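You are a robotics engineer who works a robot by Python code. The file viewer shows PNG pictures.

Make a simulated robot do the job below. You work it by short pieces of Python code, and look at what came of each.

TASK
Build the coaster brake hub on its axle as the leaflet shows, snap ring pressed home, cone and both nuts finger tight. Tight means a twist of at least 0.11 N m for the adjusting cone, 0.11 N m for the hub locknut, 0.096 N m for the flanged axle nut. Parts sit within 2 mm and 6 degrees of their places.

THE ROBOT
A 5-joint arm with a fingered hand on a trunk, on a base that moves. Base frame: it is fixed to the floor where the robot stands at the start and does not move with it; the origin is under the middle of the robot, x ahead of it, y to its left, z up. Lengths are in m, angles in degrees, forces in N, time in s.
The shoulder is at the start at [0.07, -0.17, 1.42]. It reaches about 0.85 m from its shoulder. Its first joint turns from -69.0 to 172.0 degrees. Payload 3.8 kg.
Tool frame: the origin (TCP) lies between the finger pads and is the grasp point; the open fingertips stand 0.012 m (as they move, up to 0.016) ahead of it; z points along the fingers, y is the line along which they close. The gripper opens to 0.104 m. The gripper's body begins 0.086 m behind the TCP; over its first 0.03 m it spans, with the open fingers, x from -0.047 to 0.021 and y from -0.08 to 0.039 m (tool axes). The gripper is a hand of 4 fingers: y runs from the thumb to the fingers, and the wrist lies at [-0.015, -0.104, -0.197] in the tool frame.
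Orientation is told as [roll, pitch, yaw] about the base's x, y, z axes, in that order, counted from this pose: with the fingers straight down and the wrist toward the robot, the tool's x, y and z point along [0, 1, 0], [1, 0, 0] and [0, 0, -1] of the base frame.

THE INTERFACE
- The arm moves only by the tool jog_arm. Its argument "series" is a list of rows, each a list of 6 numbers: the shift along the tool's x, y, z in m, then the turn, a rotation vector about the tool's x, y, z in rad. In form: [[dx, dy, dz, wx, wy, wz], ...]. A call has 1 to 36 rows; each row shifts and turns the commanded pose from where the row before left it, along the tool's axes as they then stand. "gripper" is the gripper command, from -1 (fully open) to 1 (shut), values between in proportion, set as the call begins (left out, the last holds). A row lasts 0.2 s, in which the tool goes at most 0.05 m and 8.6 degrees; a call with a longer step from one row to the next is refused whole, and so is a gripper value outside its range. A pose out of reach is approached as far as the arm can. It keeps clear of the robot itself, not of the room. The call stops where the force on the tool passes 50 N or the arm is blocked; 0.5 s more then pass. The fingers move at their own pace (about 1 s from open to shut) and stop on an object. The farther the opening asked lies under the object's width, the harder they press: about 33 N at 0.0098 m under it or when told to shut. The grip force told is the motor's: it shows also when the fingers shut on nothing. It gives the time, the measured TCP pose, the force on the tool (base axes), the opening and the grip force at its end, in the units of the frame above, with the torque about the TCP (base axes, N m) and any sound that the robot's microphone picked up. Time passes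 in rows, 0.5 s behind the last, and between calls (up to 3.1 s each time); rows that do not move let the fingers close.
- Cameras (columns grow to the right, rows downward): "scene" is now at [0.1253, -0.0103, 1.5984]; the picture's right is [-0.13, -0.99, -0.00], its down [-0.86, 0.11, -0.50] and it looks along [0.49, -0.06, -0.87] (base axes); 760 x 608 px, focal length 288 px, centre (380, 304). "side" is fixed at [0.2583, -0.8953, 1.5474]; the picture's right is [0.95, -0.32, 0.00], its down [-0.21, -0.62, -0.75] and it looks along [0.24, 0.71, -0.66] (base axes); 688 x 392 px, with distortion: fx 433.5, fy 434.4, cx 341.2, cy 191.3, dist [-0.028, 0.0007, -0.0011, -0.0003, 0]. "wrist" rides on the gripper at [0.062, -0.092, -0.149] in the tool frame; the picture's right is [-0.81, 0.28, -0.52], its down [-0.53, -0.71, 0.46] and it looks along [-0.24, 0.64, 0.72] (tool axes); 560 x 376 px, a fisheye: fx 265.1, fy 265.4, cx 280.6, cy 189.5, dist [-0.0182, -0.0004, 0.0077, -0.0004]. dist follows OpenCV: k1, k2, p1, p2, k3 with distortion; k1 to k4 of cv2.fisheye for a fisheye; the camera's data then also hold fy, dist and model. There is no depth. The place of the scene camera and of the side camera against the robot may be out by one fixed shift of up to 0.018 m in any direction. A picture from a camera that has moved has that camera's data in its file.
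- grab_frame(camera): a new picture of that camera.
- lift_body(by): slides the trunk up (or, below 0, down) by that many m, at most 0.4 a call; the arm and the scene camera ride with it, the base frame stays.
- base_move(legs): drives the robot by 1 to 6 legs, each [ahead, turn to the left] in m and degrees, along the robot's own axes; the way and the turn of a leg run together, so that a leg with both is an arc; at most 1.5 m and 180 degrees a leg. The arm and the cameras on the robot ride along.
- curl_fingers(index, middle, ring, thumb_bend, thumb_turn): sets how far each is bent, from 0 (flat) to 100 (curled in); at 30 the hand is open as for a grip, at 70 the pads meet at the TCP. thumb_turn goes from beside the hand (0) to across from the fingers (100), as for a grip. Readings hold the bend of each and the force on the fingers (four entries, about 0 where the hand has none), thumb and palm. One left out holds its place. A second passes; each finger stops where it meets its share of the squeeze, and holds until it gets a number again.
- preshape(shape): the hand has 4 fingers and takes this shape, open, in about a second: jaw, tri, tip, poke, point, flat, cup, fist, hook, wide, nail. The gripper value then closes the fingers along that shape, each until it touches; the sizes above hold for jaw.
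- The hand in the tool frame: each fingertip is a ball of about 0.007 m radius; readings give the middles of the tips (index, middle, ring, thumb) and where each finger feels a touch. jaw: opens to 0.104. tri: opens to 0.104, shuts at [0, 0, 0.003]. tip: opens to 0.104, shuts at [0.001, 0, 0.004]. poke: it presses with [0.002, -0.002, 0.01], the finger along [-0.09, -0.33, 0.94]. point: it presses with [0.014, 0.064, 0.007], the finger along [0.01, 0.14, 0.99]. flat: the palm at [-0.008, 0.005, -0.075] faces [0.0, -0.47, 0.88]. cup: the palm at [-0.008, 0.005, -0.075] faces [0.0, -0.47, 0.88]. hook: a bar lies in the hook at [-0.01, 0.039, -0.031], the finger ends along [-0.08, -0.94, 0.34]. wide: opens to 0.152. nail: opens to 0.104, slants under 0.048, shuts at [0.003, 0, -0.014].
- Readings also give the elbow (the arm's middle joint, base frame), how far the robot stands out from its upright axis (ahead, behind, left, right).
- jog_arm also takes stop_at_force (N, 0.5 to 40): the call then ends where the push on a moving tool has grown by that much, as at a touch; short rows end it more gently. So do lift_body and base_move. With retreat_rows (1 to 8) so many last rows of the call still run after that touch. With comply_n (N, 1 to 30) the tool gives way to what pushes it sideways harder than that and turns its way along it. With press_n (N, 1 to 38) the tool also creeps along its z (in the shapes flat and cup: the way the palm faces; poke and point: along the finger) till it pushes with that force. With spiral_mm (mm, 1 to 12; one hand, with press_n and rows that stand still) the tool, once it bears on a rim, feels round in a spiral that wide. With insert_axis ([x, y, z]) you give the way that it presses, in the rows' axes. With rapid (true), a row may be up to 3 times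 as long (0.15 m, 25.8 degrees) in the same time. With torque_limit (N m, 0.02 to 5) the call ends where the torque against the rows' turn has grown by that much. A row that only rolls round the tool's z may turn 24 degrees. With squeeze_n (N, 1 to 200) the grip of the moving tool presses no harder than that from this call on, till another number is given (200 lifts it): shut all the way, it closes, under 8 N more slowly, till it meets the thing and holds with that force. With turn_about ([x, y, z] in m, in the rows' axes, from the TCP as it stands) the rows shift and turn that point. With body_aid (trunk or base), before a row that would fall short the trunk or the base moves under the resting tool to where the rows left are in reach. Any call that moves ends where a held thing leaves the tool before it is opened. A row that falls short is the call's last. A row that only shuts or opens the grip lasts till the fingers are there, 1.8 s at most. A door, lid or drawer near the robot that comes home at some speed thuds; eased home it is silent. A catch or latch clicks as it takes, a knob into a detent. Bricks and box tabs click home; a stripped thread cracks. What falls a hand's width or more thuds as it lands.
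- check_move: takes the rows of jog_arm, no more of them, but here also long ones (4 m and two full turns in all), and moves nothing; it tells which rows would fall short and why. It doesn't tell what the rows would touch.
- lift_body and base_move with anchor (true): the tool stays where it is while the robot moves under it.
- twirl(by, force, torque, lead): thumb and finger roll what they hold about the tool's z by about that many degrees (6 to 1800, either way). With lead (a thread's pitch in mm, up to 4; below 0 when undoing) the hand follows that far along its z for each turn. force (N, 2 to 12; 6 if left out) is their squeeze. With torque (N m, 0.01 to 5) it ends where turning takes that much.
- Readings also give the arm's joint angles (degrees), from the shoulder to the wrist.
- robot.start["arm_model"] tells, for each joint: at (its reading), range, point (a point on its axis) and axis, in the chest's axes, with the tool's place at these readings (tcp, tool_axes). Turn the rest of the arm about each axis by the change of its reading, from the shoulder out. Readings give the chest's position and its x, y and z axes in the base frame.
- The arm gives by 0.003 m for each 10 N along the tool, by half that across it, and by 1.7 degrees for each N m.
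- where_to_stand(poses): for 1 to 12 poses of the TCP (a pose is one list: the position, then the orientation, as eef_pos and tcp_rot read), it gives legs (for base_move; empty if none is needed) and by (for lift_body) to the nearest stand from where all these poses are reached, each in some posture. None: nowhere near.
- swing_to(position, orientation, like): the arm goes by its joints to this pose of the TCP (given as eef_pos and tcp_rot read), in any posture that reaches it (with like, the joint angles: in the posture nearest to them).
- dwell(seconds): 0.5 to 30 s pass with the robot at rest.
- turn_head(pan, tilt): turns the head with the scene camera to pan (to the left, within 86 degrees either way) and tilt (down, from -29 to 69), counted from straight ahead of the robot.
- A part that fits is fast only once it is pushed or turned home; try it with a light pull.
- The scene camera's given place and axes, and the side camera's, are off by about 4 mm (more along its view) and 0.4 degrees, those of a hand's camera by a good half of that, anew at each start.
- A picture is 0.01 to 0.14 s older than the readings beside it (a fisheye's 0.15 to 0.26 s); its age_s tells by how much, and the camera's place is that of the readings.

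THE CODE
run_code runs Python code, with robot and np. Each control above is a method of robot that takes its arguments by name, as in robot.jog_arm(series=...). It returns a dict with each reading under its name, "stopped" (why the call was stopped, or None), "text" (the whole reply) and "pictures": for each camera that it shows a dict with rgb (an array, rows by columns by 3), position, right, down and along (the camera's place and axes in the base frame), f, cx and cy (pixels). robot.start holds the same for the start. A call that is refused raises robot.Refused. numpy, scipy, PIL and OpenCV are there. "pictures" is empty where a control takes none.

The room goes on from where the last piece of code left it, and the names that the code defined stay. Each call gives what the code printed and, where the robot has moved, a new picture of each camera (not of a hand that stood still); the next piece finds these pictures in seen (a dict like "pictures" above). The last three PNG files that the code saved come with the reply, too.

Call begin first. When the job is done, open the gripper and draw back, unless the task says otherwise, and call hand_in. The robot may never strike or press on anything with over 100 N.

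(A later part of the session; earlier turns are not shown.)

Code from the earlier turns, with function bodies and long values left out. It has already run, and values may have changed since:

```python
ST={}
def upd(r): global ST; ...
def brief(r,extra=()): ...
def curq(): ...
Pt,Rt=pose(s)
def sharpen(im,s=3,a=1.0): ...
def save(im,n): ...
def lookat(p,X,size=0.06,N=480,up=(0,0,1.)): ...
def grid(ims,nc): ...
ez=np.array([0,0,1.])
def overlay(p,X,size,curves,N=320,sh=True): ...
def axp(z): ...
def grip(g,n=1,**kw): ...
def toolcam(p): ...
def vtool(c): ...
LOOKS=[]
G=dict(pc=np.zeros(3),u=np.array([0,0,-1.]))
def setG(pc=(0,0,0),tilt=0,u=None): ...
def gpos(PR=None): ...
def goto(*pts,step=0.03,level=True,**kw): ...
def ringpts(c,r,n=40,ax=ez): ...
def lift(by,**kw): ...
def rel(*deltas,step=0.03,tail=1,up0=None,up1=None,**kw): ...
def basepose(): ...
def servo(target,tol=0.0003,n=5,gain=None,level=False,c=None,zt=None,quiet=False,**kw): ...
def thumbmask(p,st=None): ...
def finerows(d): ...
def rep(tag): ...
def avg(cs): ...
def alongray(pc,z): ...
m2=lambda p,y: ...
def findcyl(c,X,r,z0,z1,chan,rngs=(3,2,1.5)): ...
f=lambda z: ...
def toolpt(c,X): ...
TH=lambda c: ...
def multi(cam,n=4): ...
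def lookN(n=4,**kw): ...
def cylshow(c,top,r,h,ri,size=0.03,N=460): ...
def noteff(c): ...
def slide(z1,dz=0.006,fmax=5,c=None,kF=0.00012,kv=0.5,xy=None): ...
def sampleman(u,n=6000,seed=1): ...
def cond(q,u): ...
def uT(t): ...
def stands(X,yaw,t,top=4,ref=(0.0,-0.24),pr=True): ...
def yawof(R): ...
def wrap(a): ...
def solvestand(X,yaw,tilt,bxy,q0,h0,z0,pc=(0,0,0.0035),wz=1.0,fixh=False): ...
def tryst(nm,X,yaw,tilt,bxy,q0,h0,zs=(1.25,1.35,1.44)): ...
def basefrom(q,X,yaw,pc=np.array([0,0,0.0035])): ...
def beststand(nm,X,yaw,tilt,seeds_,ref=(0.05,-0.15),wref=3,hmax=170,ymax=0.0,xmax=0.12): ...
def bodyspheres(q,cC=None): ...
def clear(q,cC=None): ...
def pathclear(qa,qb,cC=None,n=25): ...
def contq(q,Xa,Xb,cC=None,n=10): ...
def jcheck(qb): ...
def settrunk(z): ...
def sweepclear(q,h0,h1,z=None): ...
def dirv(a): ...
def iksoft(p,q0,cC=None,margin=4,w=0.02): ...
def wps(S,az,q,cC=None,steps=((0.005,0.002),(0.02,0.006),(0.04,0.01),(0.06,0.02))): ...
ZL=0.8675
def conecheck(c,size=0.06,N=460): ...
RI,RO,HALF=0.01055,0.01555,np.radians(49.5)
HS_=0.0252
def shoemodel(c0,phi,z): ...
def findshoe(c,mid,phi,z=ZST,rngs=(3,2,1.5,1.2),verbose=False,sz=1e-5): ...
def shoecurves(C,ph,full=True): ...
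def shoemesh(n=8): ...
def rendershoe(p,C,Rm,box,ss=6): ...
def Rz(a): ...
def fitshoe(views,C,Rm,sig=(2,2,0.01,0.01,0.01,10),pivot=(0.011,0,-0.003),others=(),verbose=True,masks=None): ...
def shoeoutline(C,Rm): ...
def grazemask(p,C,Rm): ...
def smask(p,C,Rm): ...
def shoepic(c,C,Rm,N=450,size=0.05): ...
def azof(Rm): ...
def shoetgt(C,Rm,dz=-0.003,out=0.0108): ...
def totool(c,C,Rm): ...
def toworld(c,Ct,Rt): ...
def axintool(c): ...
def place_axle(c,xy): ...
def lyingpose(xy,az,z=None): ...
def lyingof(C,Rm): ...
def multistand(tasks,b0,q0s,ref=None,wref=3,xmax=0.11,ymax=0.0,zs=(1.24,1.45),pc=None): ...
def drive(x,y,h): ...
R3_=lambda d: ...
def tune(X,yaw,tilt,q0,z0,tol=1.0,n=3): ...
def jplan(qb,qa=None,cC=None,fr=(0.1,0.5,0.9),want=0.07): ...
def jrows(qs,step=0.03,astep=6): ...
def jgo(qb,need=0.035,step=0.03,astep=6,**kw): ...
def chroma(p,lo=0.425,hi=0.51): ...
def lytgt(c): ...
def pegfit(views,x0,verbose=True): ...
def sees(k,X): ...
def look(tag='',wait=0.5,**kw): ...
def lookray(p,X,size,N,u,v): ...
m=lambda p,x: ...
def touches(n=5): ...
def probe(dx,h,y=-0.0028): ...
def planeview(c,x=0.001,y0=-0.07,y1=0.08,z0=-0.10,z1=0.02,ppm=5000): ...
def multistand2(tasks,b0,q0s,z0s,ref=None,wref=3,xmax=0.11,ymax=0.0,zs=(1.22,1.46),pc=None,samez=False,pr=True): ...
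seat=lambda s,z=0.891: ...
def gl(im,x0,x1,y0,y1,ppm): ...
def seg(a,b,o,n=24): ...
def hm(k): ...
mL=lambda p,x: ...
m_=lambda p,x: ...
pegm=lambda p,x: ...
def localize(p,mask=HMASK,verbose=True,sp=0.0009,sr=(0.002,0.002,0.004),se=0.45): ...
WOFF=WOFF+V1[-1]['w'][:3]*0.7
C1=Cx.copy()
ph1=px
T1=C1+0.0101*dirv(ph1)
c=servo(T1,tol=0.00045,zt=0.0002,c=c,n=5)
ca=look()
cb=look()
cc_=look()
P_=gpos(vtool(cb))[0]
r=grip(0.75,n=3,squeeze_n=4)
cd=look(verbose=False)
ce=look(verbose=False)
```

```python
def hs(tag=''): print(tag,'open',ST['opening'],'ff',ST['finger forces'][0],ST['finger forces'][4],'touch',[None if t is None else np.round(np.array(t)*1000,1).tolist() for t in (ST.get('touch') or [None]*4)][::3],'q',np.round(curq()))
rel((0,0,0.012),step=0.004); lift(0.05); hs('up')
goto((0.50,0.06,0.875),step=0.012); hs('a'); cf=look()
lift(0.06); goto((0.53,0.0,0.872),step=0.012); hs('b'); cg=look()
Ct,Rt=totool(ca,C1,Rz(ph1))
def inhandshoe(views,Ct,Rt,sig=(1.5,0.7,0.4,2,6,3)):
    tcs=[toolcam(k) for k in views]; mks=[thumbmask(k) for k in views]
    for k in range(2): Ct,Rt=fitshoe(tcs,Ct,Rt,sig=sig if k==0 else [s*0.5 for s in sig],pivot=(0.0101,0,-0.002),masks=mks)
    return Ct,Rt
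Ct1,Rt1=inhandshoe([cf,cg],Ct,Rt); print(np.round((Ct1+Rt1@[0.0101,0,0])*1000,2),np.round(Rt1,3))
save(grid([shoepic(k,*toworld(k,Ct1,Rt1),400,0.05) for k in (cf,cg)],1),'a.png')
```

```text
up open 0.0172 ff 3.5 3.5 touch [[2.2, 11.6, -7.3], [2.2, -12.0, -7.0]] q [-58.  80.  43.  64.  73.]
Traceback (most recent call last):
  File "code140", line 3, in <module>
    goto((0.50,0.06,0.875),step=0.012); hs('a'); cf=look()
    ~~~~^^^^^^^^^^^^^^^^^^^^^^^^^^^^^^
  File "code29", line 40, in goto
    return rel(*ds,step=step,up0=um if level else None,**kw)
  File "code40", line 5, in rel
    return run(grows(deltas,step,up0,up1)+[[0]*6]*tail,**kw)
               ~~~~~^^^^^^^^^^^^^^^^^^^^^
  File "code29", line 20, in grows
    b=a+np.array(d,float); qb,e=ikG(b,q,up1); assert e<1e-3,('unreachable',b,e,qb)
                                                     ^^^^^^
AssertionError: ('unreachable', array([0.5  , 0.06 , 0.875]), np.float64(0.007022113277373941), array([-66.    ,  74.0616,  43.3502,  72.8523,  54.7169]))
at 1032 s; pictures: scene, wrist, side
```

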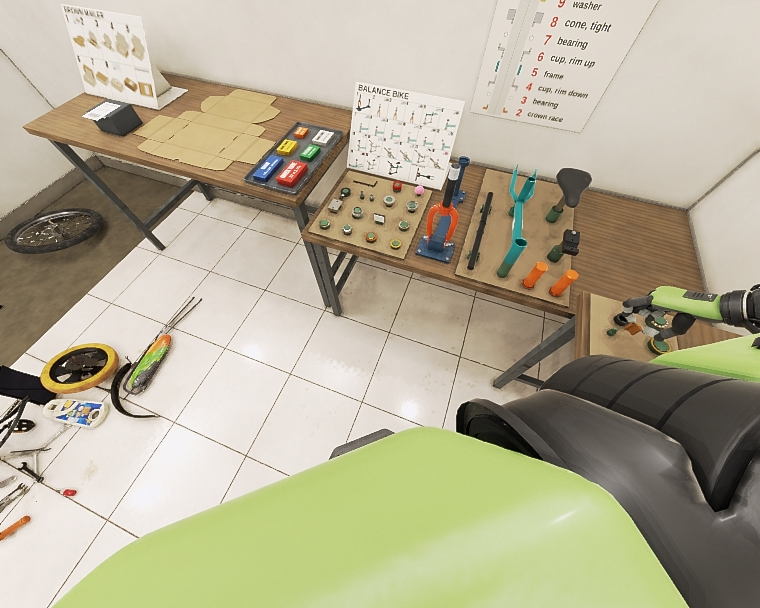

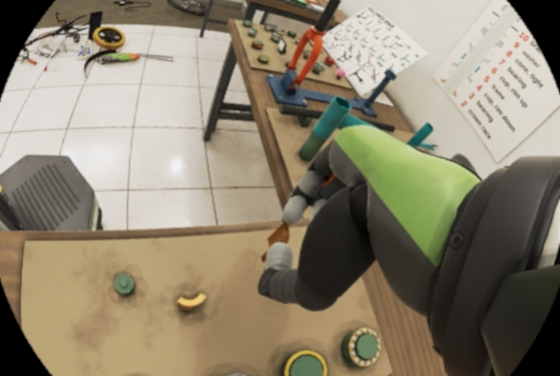

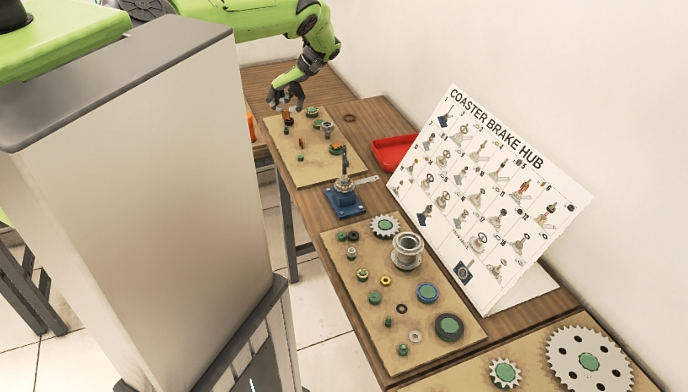

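```python
lift(0.04); goto((0.465,0.145,0.885),step=0.012); lift(0.04)
goto((0.50,0.06,0.875),step=0.012); hs('a'); cf=look()
settrunk(1.452); goto((0.53,0.0,0.872),step=0.012); hs('b'); cg=look()
Ct,Rt=totool(ca,C1,Rz(ph1))
def inhandshoe(views,Ct,Rt,sig=(1.5,0.7,0.4,2,6,3)):
    tcs=[toolcam(k) for k in views]; mks=[thumbmask(k) for k in views]
    for k in range(2): Ct,Rt=fitshoe(tcs,Ct,Rt,sig=sig if k==0 else [s*0.5 for s in sig],pivot=(0.0101,0,-0.002),masks=mks)
    return Ct,Rt
Ct1,Rt1=inhandshoe([cf,cg],Ct,Rt); print(np.round((Ct1+Rt1@[0.0101,0,0])*1000,2),np.round(Rt1,3))
save(grid([shoepic(k,*toworld(k,Ct1,Rt1),400,0.05) for k in (cf,cg)],1),'a.png')
```

```text
a open 0.0172 ff 3.5 3.6 touch [[2.5, 12.4, -7.2], [2.5, -11.9, -7.1]] q [-57.  63.  47.  52.  69.]
 loc n=14+66 med=0.53 w=[-0.6 -0.8 -0.6 -1.2 -1.  -4.5] sdTCP=[0.16 0.14 0.26]
b open 0.0172 ff 3.5 3.6 touch [[2.7, 12.1, -7.5], [2.5, -12.6, -7.0]] q [-47.  48.  37.  45.  71.]
 loc n=16+85 med=0.53 w=[-2.1 -0.2 -0.6  1.3 -1.4 -3.3] sdTCP=[0.11 0.11 0.23]
   shoe fit [-0.45 -0.62 -0.2   0.79  2.59  0.72] sd [0.17 0.35 0.37 0.95 0.55 0.8 ] cost 155.2
   shoe fit [-0.05 -0.1  -0.02  0.23 -0.12  0.1 ] sd [0.15 0.21 0.19 0.67 0.55 0.74] cost 143.3
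[-0.13 -2.94 -8.41] [[-0.992  0.029  0.123]
 [ 0.027  1.    -0.018]
 [-0.124 -0.015 -0.992]]
at 1044 s; pictures: scene, wrist, side, a.png
```

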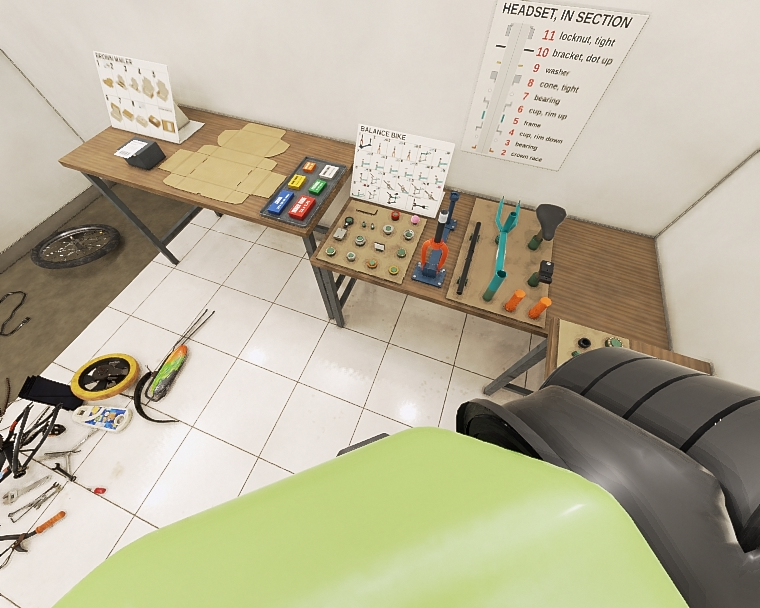

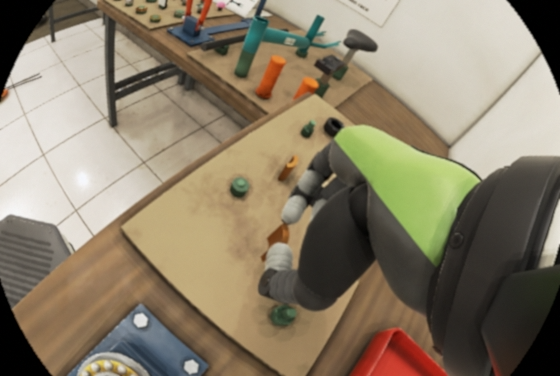

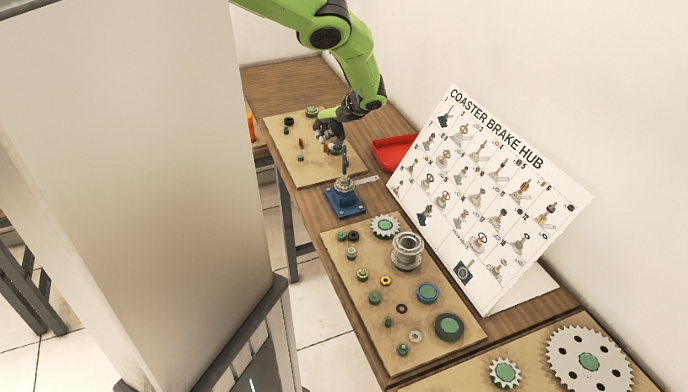

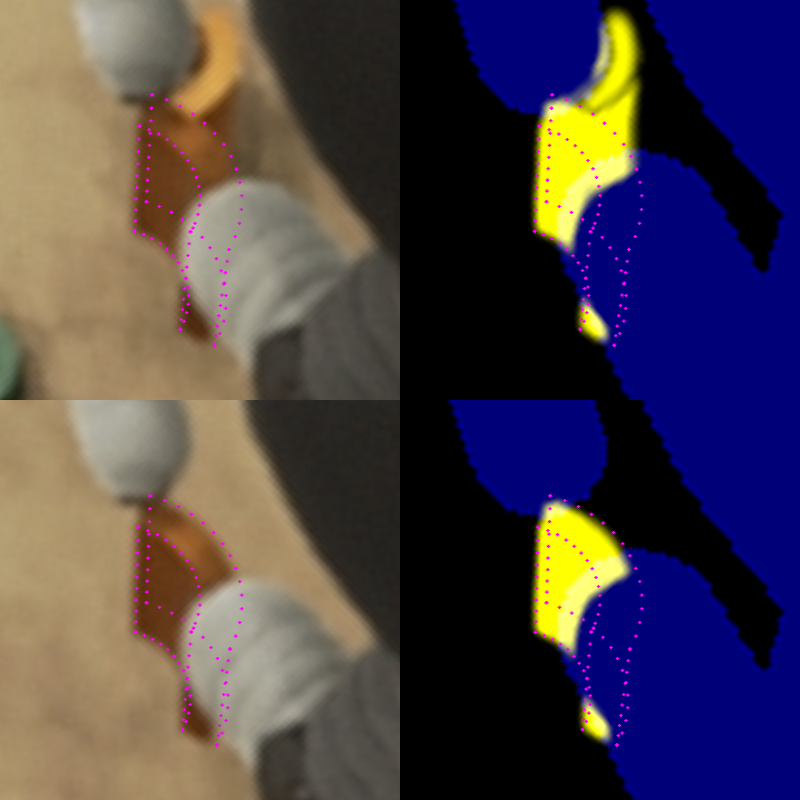

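```python
Ct1,Rt1=inhandshoe([cg],Ct,Rt); print(np.round((Ct1+Rt1@[0.0101,0,0])*1000,2),np.round(Rt1,3))
pc1=Ct1+Rt1@[0.0101,0,0]; setG(pc1,15); WOFF=WOFF+cg['w'][:3]*0.6
def shoestate(c,Ct,Rt,s):
    C,Rm=toworld(c,Ct,Rt); B=np.c_[dirv(s),dirv(s+90),ez]; top=B.T@(C-axp(ZL)); bot=B.T@(C-Rm[:,2]*HS_-axp(ZL)); low=min((C+Rm@np.array([r_*np.cos(a_),r_*np.sin(a_),-HS_]))[2] for r_ in (RI,0.0144) for a_ in (-HALF,0,HALF))-ZL
    print(f'   top(rad,lat) {np.round(top[:2]*1000,2)} bottom {np.round(bot[:2]*1000,2)} lowest {low*1000:.2f} az err {wrap(azof(Rm)-s):.1f} lean {np.degrees(np.arcsin(Rm[:,2]@dirv(s))):.1f} side {np.degrees(np.arcsin(Rm[:,2]@dirv(s+90))):.1f} F',ST['ft_force'],ST['finger forces'][0],ST['finger forces'][4])
def seatpic(c,Ct,Rt,N=500,size=0.06):
    return overlay(c,axp(0.876),size,shoeoutline(*toworld(c,Ct,Rt))+[ringpts(axp(ZL),0.0144)]+[np.array([axp(0.8745)+r_*dirv(a_) for r_ in(0.011,0.0125,0.014)]) for a_ in(92.5,212.5,332.5)],N)
qf,_,zf,ef=solvestand(seat(32.5,0.8935)-WOFF,122.5-wrap(azof(toworld(cg,Ct1,Rt1)[1])+90-yawof(vtool(cg)[1])),15,basepose()[:2],[-58,41,39,61,60],basepose()[2],1.455,pc=pc1,wz=0.01,fixh=True); print(np.round(qf),zf,ef)
settrunk(min(zf,1.475))
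goto((0.555,-0.05,0.898),seat(32.5,0.898)+0.035*dirv(32.5)-WOFF,step=0.012); hs()
c=servo(seat(32.5,0.8955)+0.02*dirv(32.5),tol=0.001,level=True); shoestate(c,Ct1,Rt1,32.5)
Ct2,Rt2=inhandshoe([c],Ct1,Rt1,sig=(0.7,0.5,0.3,1,4,2)); shoestate(c,Ct2,Rt2,32.5)
save(np.hstack([seatpic(c,Ct1,Rt1,500,0.08),conecheck(c,N=500)]),'a.png')
```

```text
shoe fit [-0.95 -1.15 -0.35  1.76  1.19  0.69] sd [0.21 0.36 0.37 1.18 0.72 1.1 ] cost 13.1
   shoe fit [ 0.04 -0.15 -0.05  0.52  0.05  0.26] sd [0.17 0.23 0.19 0.74 0.66 0.86] cost 7.7
[ 0.28 -3.57 -8.15] [[-0.989  0.035  0.144]
 [ 0.029  0.999 -0.04 ]
 [-0.145 -0.036 -0.989]]
[-56.  40.  36.  60.  59.] 1.4700196981564924 0.8500016042837769
 open 0.0172 ff 3.5 3.6 touch [[3.6, 11.9, -7.5], [1.5, -11.6, -7.2]] q [-48.  40.  21.  66.  65.]
  servo 0: err mm [-12.89  -9.11  -4.02] tilt deg [-0.13 -0.39] n 16 F [-0.2, 0.6, -0.7] 
  servo 1: err mm [-1.37 -0.28 -0.87] tilt deg [-0.24  0.1 ] n 15 F [0.2, -0.4, -0.9] 
  servo 2: err mm [ 0.38  0.4  -0.83] tilt deg [-0.31  0.15] n 15 F [0.1, 0.3, 0.6] 
   top(rad,lat) [19.55  0.62] bottom [16.81  1.81] lowest 3.32 az err -4.3 lean 6.2 side -2.7 F [0.1, 0.3, 0.6] 3.6 3.6
   shoe fit [ 0.42  0.69  0.18  0.59 -0.42  0.4 ] sd [0.19 0.28 0.28 0.81 0.71 1.1 ] cost 31.5
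   shoe fit [0.03 0.07 0.03 0.04 0.01 0.04] sd [0.14 0.18 0.14 0.46 0.64 0.79] cost 26.3
   top(rad,lat) [20.06  1.24] bottom [17.52  2.7 ] lowest 3.51 az err -3.9 lean 5.8 side -3.3 F [0.1, 0.3, 0.6] 3.6 3.6
 flange off [0.1 0.1] 25.02 axle side off [-0.16  4.46]
at 1050 s; pictures: scene, wrist, side, a.png
```

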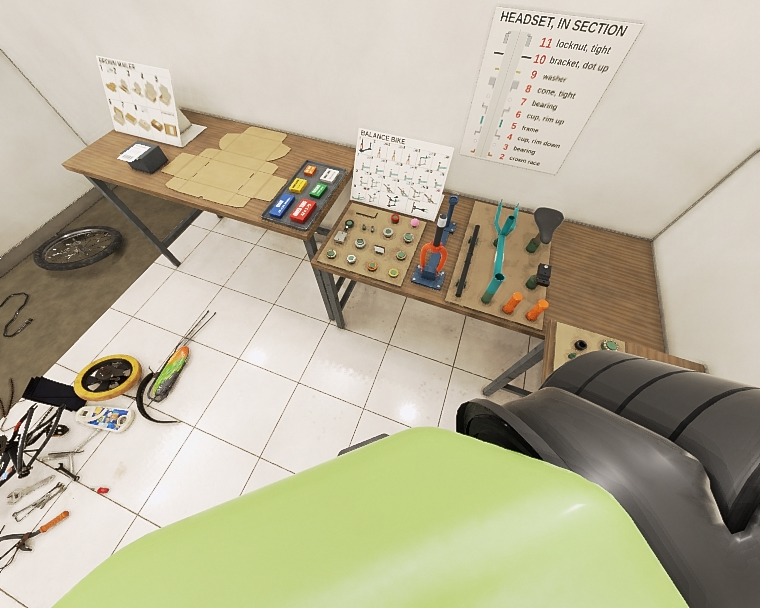

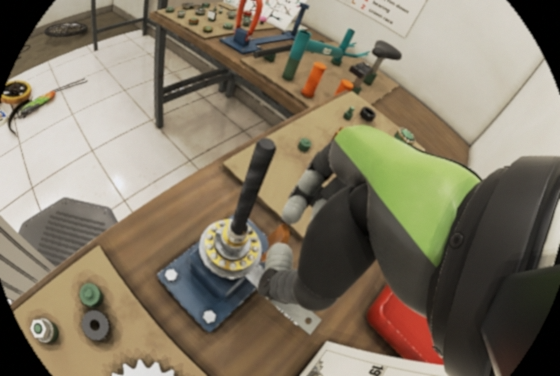

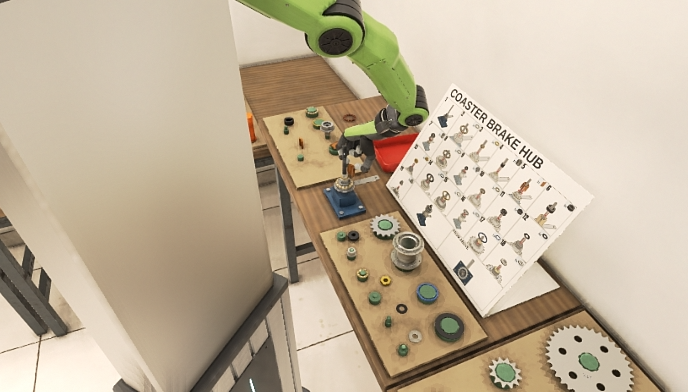

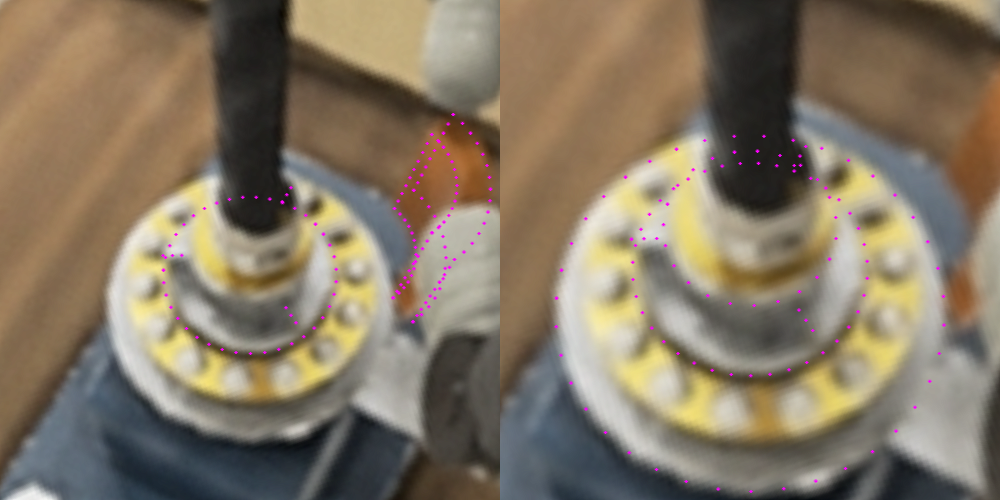

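```python
Rt3=Rt1.copy(); pc1=np.array([0.0001,-0.0024,-0.0083]); Ct3=pc1-Rt3@[0.0101,0,0]
lam=np.radians(6); setG(pc1,u=Rt3@[-np.sin(lam),0,np.cos(lam)]); print(G)
up=gpos(vtool(c))[1]; rel(-0.008*dirv(32.5),up0=up,step=0.004)
c=servo(seat(32.5,0.8948)+0.011*dirv(32.5),tol=0.0007,level=True,quiet=True); shoestate(c,Ct3,Rt3,32.5); ims=[seatpic(c,Ct3,Rt3)]
c=servo(seat(32.5,0.8945)+0.0065*dirv(32.5),tol=0.0005,zt=0.0004,c=c,step=0.003,quiet=True); shoestate(c,Ct3,Rt3,32.5); ims.append(seatpic(c,Ct3,Rt3)); hs(); print(conecheck(c).shape)
save(np.hstack(ims),'a.png'); save(sharpen(lookat(c,axp(0.876),0.05,700),4),'b.png')
```

```text
{'pc': array([ 0.0001, -0.0024, -0.0083]), 'u': array([ 0.2467, -0.0432, -0.9681])}
  servo 1: err mm [-0.03 -0.6  -0.48] tilt deg [0.17 0.16] n 14 F [0.0, 0.2, -0.3] 
   top(rad,lat) [11.42  0.85] bottom [8.68 0.93] lowest 2.26 az err -2.1 lean 6.2 side -0.2 F [0.0, 0.2, -0.3] 3.5 3.5
  servo 5: err mm [-0.21  0.16 -0.43] tilt deg [0.02 0.08] n 13 F [-0.4, 0.2, -0.1] 
   top(rad,lat) [ 6.65 -0.06] bottom [ 3.99 -0.03] lowest 1.92 az err -1.1 lean 6.1 side -0.1 F [-0.4, 0.2, -0.1] 3.6 3.6
 open 0.0172 ff 3.6 3.6 touch [[3.5, 12.0, -6.6], [2.3, -11.8, -7.2]] q [-57.  41.  39.  56.  61.]
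 flange off [ 0.22 -0.07] 25.15 axle side off [0.06 4.52]
(460, 460, 3)
at 1058 s; pictures: scene, wrist, side, a.png, b.png
```

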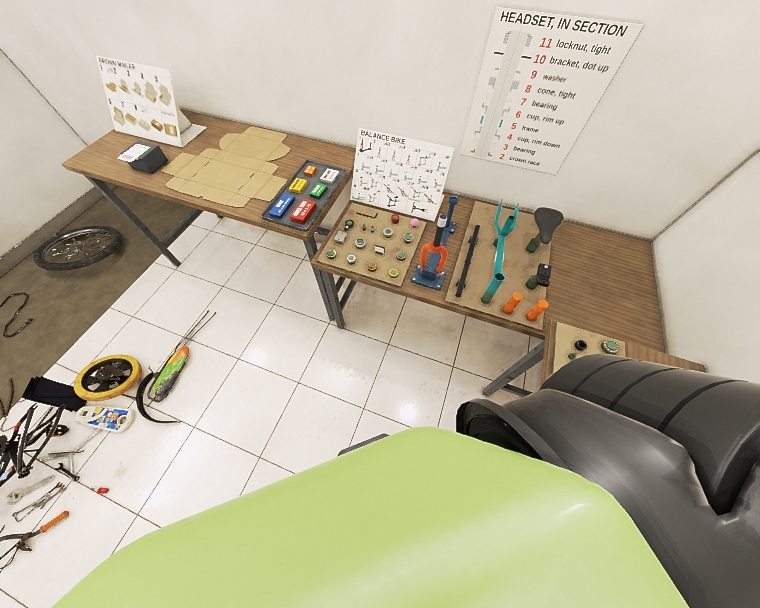

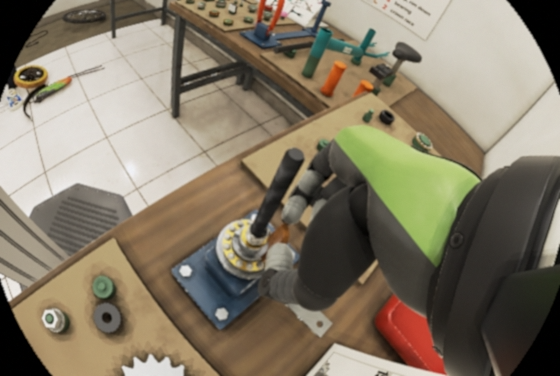

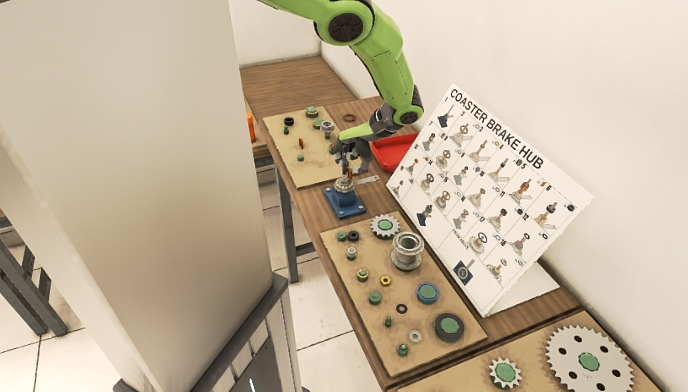

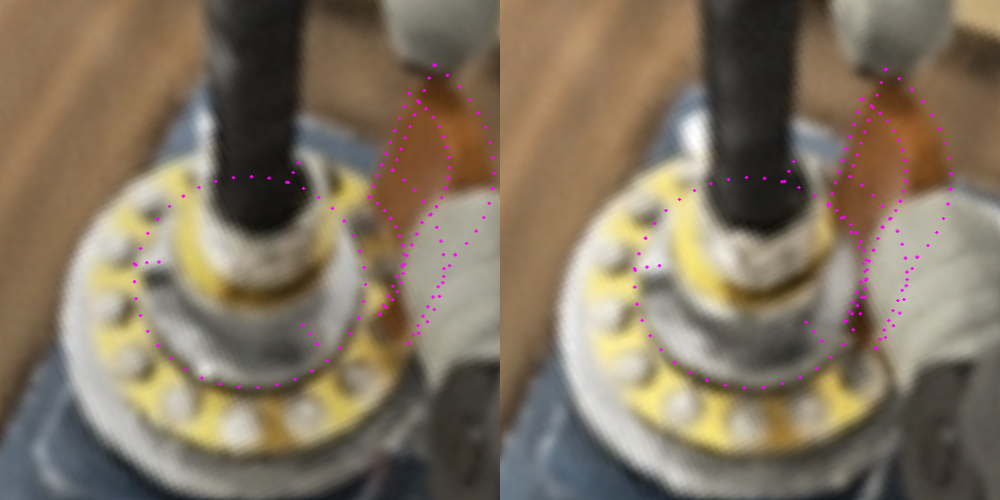

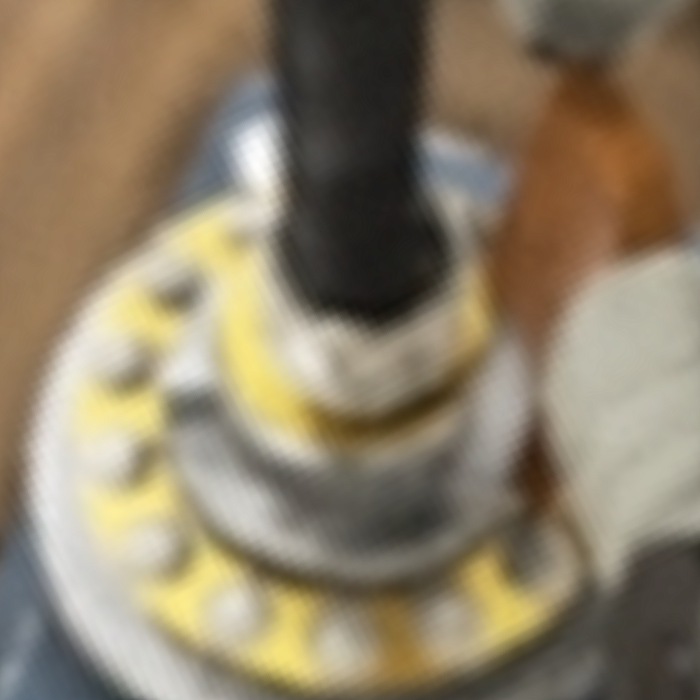

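```python
ims=[]
for rad,z in ((0.0042,0.8941),(0.0026,0.8937),(0.0012,0.8932)):
    c=servo(seat(32.5,z)+rad*dirv(32.5),tol=0.0005,zt=0.0004,c=c,n=3,step=0.002,quiet=True); shoestate(c,Ct3,Rt3,32.5); print('   ',ST['opening'],touches(3)); ims.append(seatpic(c,Ct3,Rt3,440,0.05))
    if np.linalg.norm(ST['mean force'])>1.5: break
save(np.hstack(ims),'a.png')
```

```text
servo 2: err mm [-0.08 -0.24 -0.34] tilt deg [0.08 0.17] n 12 F [-0.4, 0.2, -0.5] 
   top(rad,lat) [4.45 0.27] bottom [1.75 0.26] lowest 1.42 az err -0.7 lean 6.2 side 0.0 F [-0.4, 0.2, -0.5] 3.8 3.6
    0.0172 (array([ 3. , 12.1, -7.4]), array([  2. , -11.9,  -7. ]), array([0. , 0.2, 0.1]))
  servo 2: err mm [-0.18 -0.31 -0.23] tilt deg [0.14 0.18] n 12 F [0.5, -0.2, 1.7] 
   top(rad,lat) [2.98 0.28] bottom [0.25 0.28] lowest 0.91 az err -0.7 lean 6.2 side 0.0 F [0.5, -0.2, 1.7] 4.3 4.4
    0.017 (array([ 2.7, 11.9, -7.1]), array([  2.9, -11.9,  -7.7]), array([ 0.4, -0. , -1.4]))
at 1065 s; pictures: scene, wrist, side, a.png
```

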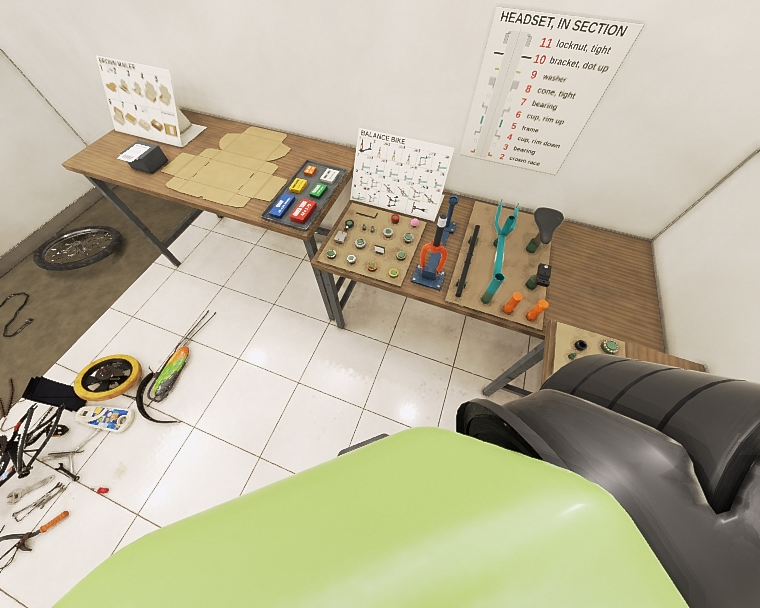

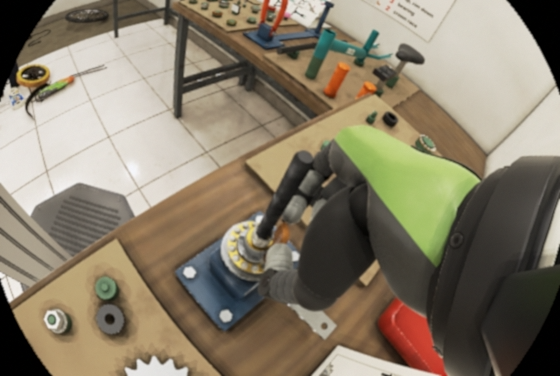

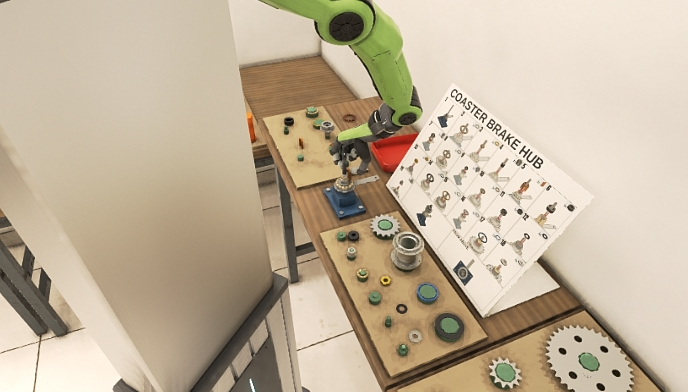

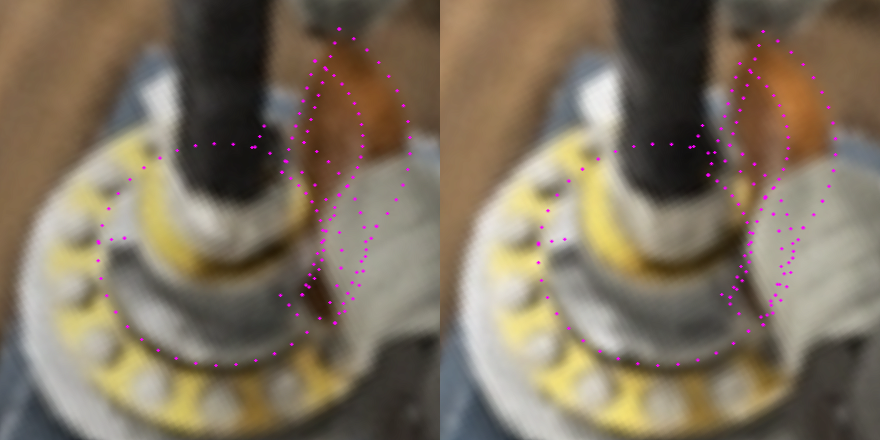

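```python
cz=lookN(6); 
def bright(im,g=0.75): return np.clip(255*(np.asarray(im,float)/255)**g,0,255).astype(np.uint8)
Ct4,Rt4=inhandshoe([cz],Ct3,Rt3,sig=(0.5,0.3,0.3,1,10,2)); shoestate(cz,Ct4,Rt4,32.5)
X=axp(0.878)+0.008*dirv(32.5)
prev=[k for k in LOOKS[-16:]]
for k in prev: 
    print(k['st']['time'],np.round(gpos(vtool(k))[0]-axp(0),4)@dirv(32.5)-0.0101,round(gpos(vtool(k))[0][2],4),k['st']['finger forces'][0],k['st']['finger forces'][4],k['st'].get('mean force'))
save(np.hstack([bright(sharpen(lookat(cz,X,0.04,650),4)),bright(overlay(cz,X,0.04,shoeoutline(*toworld(cz,Ct4,Rt4))+[ringpts(axp(ZL),0.0144)],650))]),'a.png')
save(grid([bright(sharpen(lookat(k,X,0.045,330),3)) for k in prev[-12:]],4),'b.png')
```

```text
shoe fit [ -0.14  -0.14  -0.11   0.01 -15.11  -1.33] sd [0.19 0.25 0.27 0.98 0.98 1.52] cost 60.1
   shoe fit [-0.03 -0.03 -0.02  0.   -0.17 -0.3 ] sd [0.13 0.14 0.15 0.5  0.88 0.89] cost 52.5
   top(rad,lat) [2.32 0.42] bottom [6.29 0.27] lowest 0.84 az err -2.3 lean -9.1 side 0.3 F [-0.4, 0.0, 1.6] 4.0 4.3
1043.7 0.07090718189693404 0.8732 3.5 3.7 [-0.01, 0.04, 0.08]
1047.9 0.036133584601245806 0.8996 3.5 3.6 [0.01, 0.31, 0.11]
1049.0 0.021622007276364284 0.8965 3.5 3.6 [-0.03, 0.15, -0.33]
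1050.0 0.0198121320926396 0.8964 3.6 3.6 [0.08, -0.14, -0.13]
1051.2 0.012004067008534956 0.8955 3.5 3.5 [-0.22, -0.04, -0.24]
1052.2 0.011306233074796572 0.8953 3.5 3.5 [-0.12, 0.01, -0.43]
1053.6 0.006750608153182016 0.8942 3.4 3.5 [-0.09, -0.08, -0.26]
1054.6 0.0066662690086007285 0.8943 3.5 3.5 [0.11, 0.04, -0.08]
1055.6 0.006550665123160345 0.8941 3.6 3.6 [-0.02, 0.12, -0.1]
1056.6 0.006550665123160345 0.894 3.6 3.7 [-0.28, 0.2, -0.17]
1057.6 0.00660439508399503 0.8949 3.6 3.6 [0.07, -0.07, 0.0]
1058.6 0.005185606439430182 0.8947 3.6 3.6 [-0.12, -0.09, -0.18]
1059.6 0.004349703400275826 0.8944 3.8 3.6 [-0.1, -0.29, 0.55]
1062.2 0.003460070400286787 0.8934 4.4 4.6 [-0.01, -0.25, 2.06]
1063.2 0.0029077939786229055 0.8939 4.3 4.4 [-0.11, -0.21, 1.27]
1065.3 0.0029077939786229055 0.8939 4.0 4.3 [0.09, 0.28, 1.32]
at 1065 s; pictures: scene, wrist, side, a.png, b.png
```

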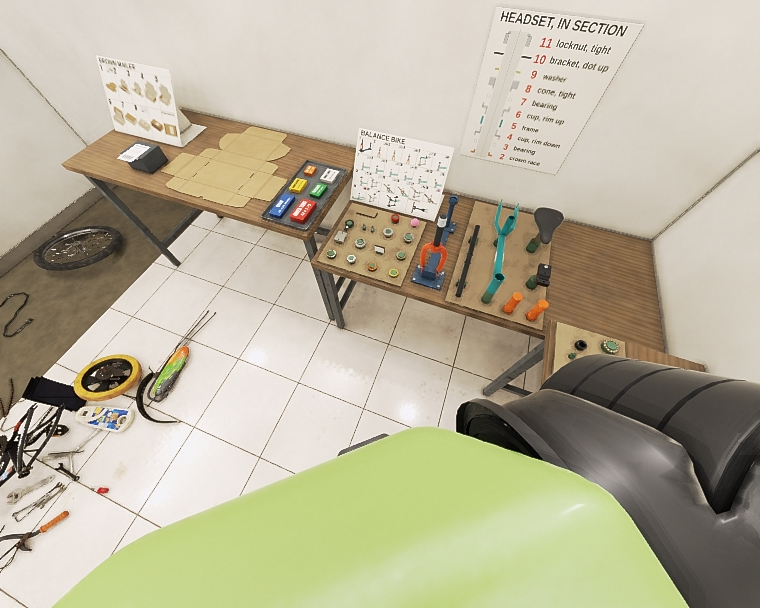

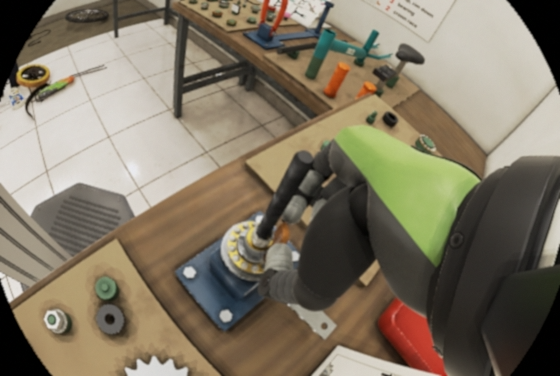

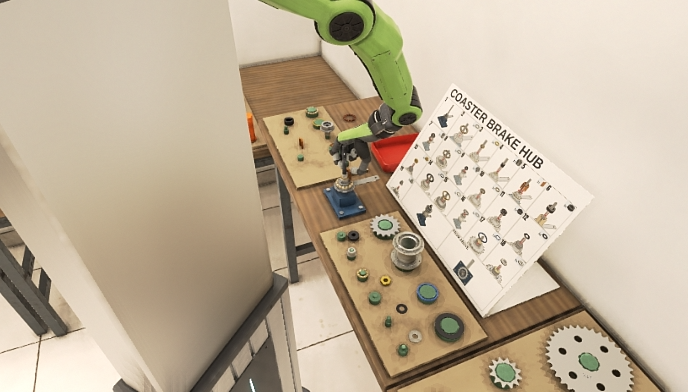

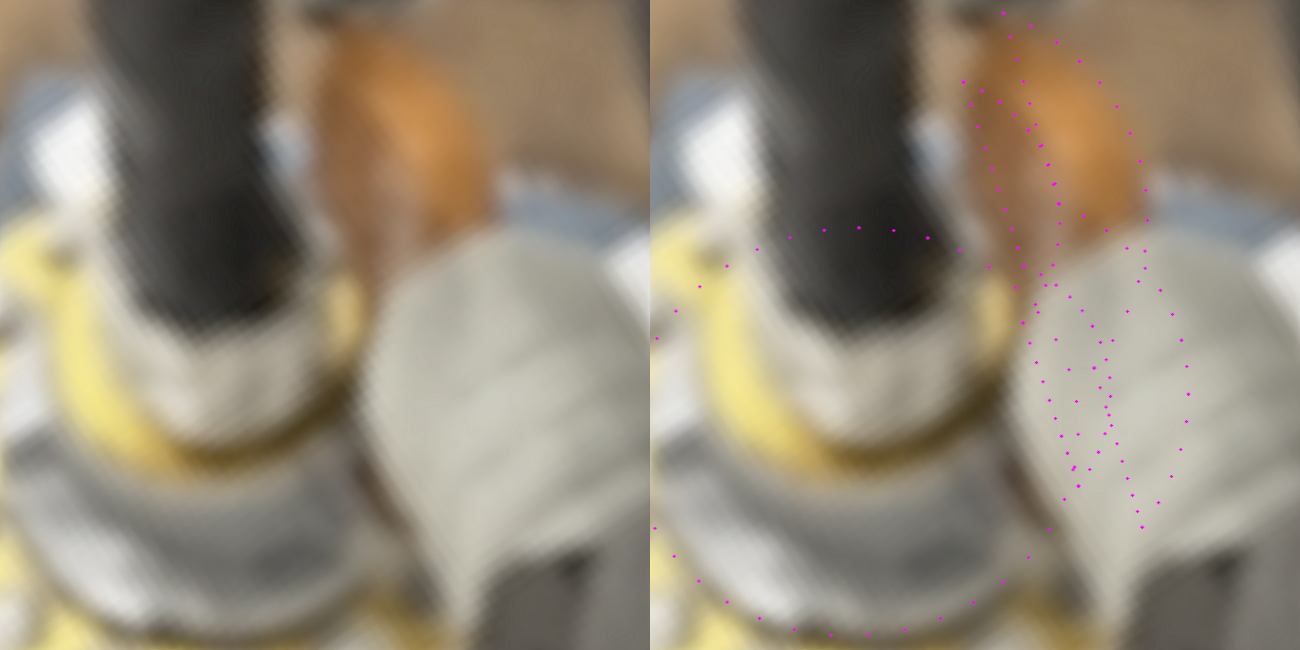

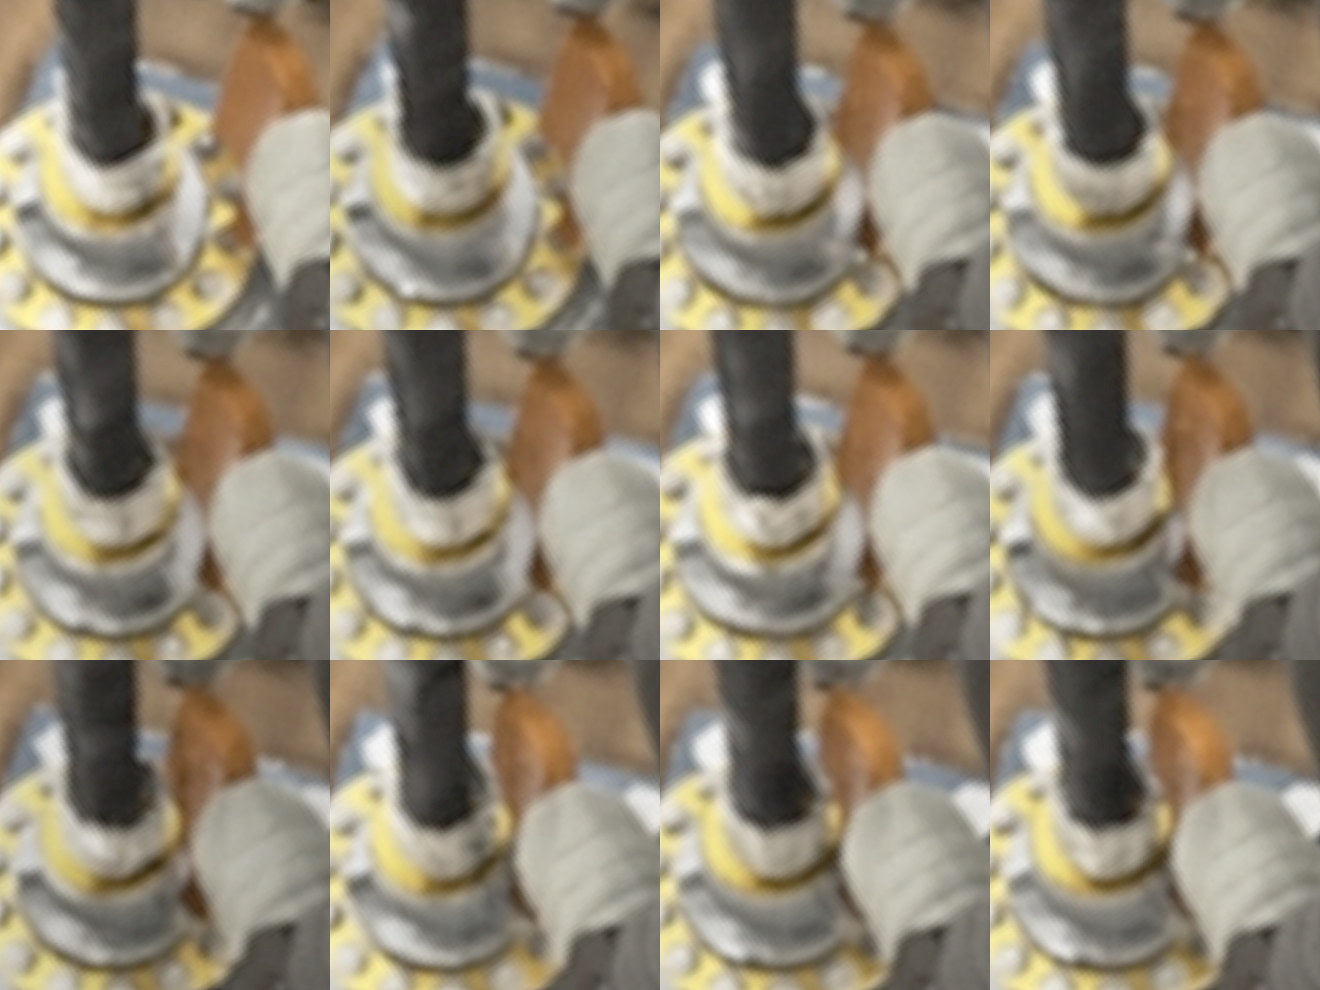

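```python
ims=[]
for rad in (0.0045,0.006):
    c=servo(seat(32.5,0.8938)+rad*dirv(32.5),tol=0.0006,zt=0.0004,n=2,step=0.001,quiet=True); print('   ',ST['opening'],ST['mean force'],ST['finger forces']); ims.append(bright(sharpen(lookat(c,X,0.045,400),3)))
rel((0,0,0.003),step=0.0015); c=lookN(3); print(touches(3),ST['opening'])
ZL=0.8692
Ct4,Rt4=inhandshoe([c],Ct3,Rt3,sig=(0.5,0.3,0.3,1,10,2)); shoestate(c,Ct3,Rt3,32.5); shoestate(c,Ct4,Rt4,32.5)
ims.append(bright(sharpen(lookat(c,X,0.045,400),3))); ims+=[bright(overlay(c,X,0.045,shoeoutline(*toworld(c,a_,b_)),400)) for a_,b_ in ((Ct3,Rt3),(Ct4,Rt4))]
save(grid(ims,3),'a.png')
```

```text
servo 2: err mm [1.14 0.33 0.32] tilt deg [0.1  0.18] n 12 F [0.3, 0.2, 1.5] 
    0.017 [0.22, 0.11, 0.82] [4.1, 0.0, 0.0, 0.1, 3.9, 0.0]
  servo 2: err mm [-0.16  0.21  0.53] tilt deg [-0.11  0.08] n 13 F [0.1, -0.2, -0.3] 
    0.0176 [0.07, -0.65, 0.57] [3.7, 0.1, 0.0, 0.1, 3.8, 0.0]
(array([ 4., 11., -7.]), array([  3.3, -12.3,  -7.7]), array([-0.1,  0. ,  0.2])) 0.0176
   shoe fit [-0.35 -0.39 -0.31 -0.55 -2.3   0.73] sd [0.16 0.22 0.27 0.75 0.64 0.91] cost 89.5
   shoe fit [-0.04 -0.05 -0.04 -0.08 -0.03  0.15] sd [0.13 0.13 0.14 0.44 0.6  0.68] cost 85.5
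   top(rad,lat) [ 6.47 -0.  ] bottom [ 3.82 -0.02] lowest 2.06 az err -0.2 lean 6.0 side 0.0 F [-0.6, -0.1, -0.6] 3.4 3.4
   top(rad,lat) [ 5.93 -0.58] bottom [ 4.31 -0.87] lowest 1.85 az err 0.7 lean 3.7 side 0.7 F [-0.6, -0.1, -0.6] 3.4 3.4
at 1074 s; pictures: scene, wrist, side, a.png
```

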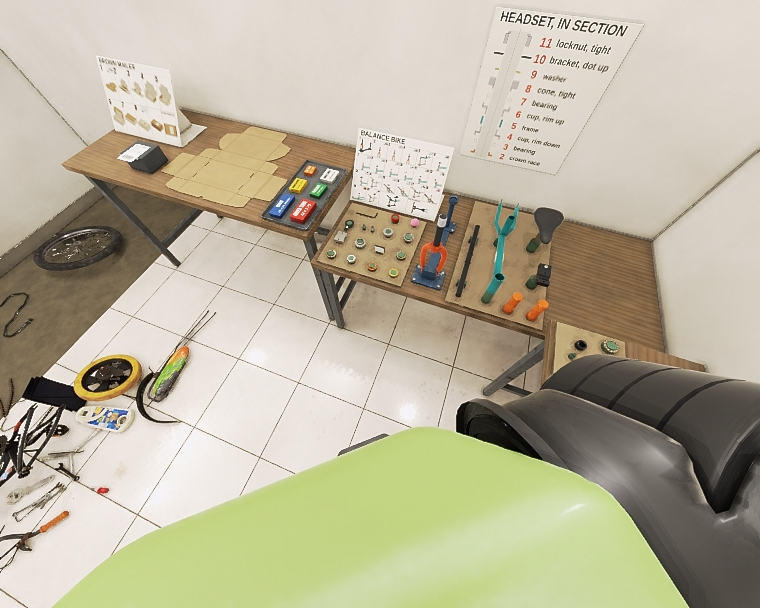

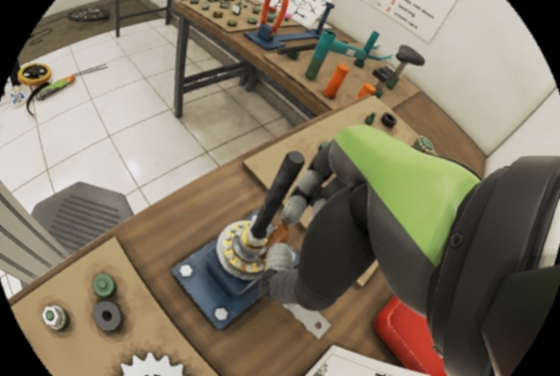

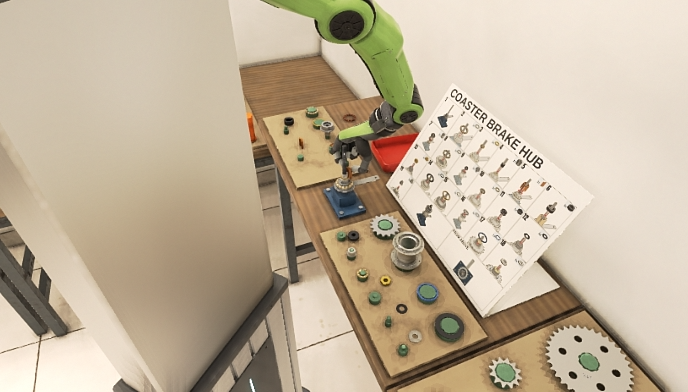

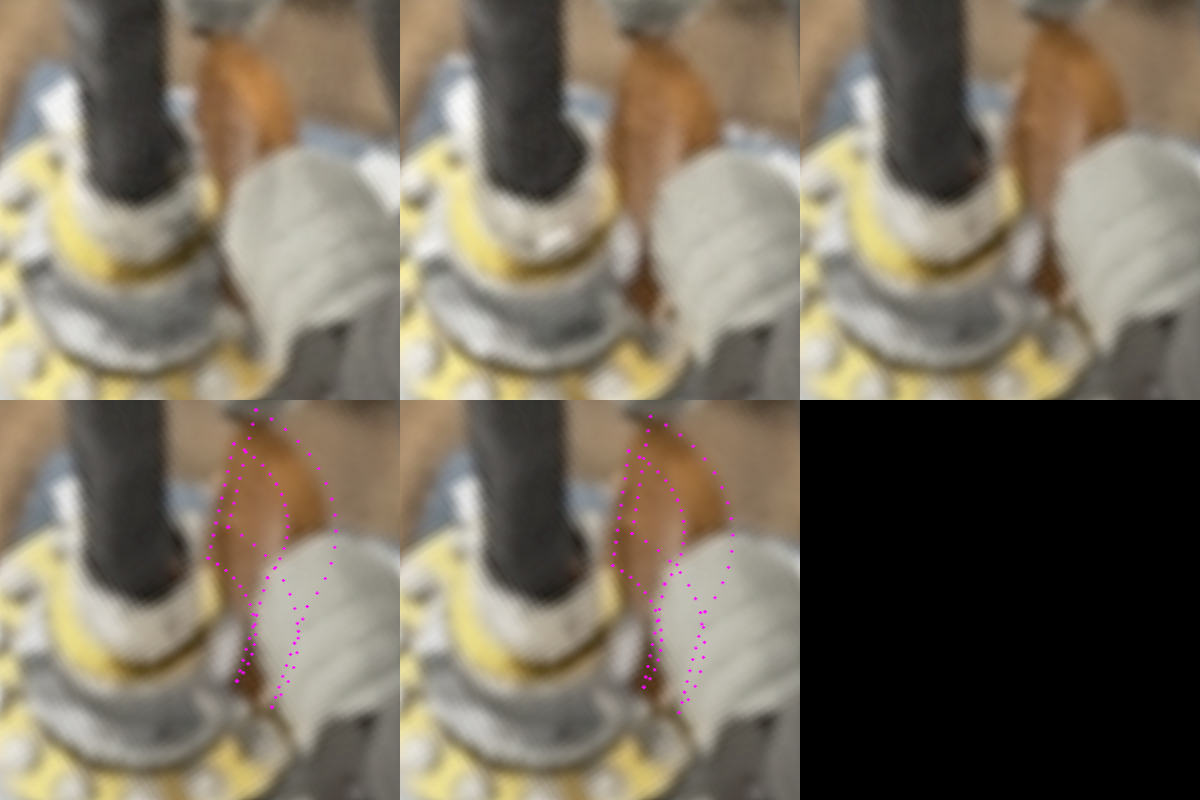

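```python
Rt5=Rt4.copy(); pc5=np.array([0.0005,-0.0026,-0.0082]); Ct5=pc5-Rt5@[0.0101,0,0]; G['pc']=pc5
ims=[];ims2=[]
for rad in (0.004,0.0027,0.0015):
    c=servo(seat(32.5,0.8968)+rad*dirv(32.5),tol=0.0005,zt=0.0004,n=3,step=0.002,quiet=True); shoestate(c,Ct5,Rt5,32.5); print('   ',ST['opening'],ST['mean force'])
    c=lookN(3,wait=0); a_,b_=inhandshoe([c],Ct5,Rt5,sig=(0.3,0.3,0.3,1,10,1)); shoestate(c,a_,b_,32.5)
    ims.append(bright(sharpen(lookat(c,X,0.045,420),3))); ims2.append(bright(overlay(c,X,0.045,shoeoutline(*toworld(c,Ct5,Rt5)),420)))
    if np.degrees(np.arcsin(toworld(c,a_,b_)[1][:,2]@dirv(32.5)))<-1.5: break
save(np.vstack([np.hstack(ims),np.hstack(ims2)]),'a.png')
```

```text
servo 2: err mm [-0.03 -0.15  0.24] tilt deg [-0.14  0.04] n 14 F [-0.2, -0.8, -0.6] 
   top(rad,lat) [ 4.13 -0.1 ] bottom [ 2.56 -0.43] lowest 1.95 az err 1.1 lean 3.6 side 0.8 F [-0.2, -0.8, -0.6] 3.7 3.7
    0.0172 [-0.06, -0.05, -0.3]
   shoe fit [-0.07 -0.22 -0.19 -0.21 -5.3   0.25] sd [0.15 0.24 0.27 0.81 0.68 0.81] cost 95.7
   shoe fit [-0.01 -0.05 -0.04 -0.   -0.    0.06] sd [0.1  0.13 0.14 0.47 0.65 0.46] cost 91.6
   top(rad,lat) [ 3.84 -0.41] bottom [ 4.6  -0.78] lowest 1.72 az err 1.5 lean -1.7 side 0.8 F [-0.2, -0.8, -0.6] 3.7 3.7
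at 1077 s; pictures: scene, wrist, side, a.png
```

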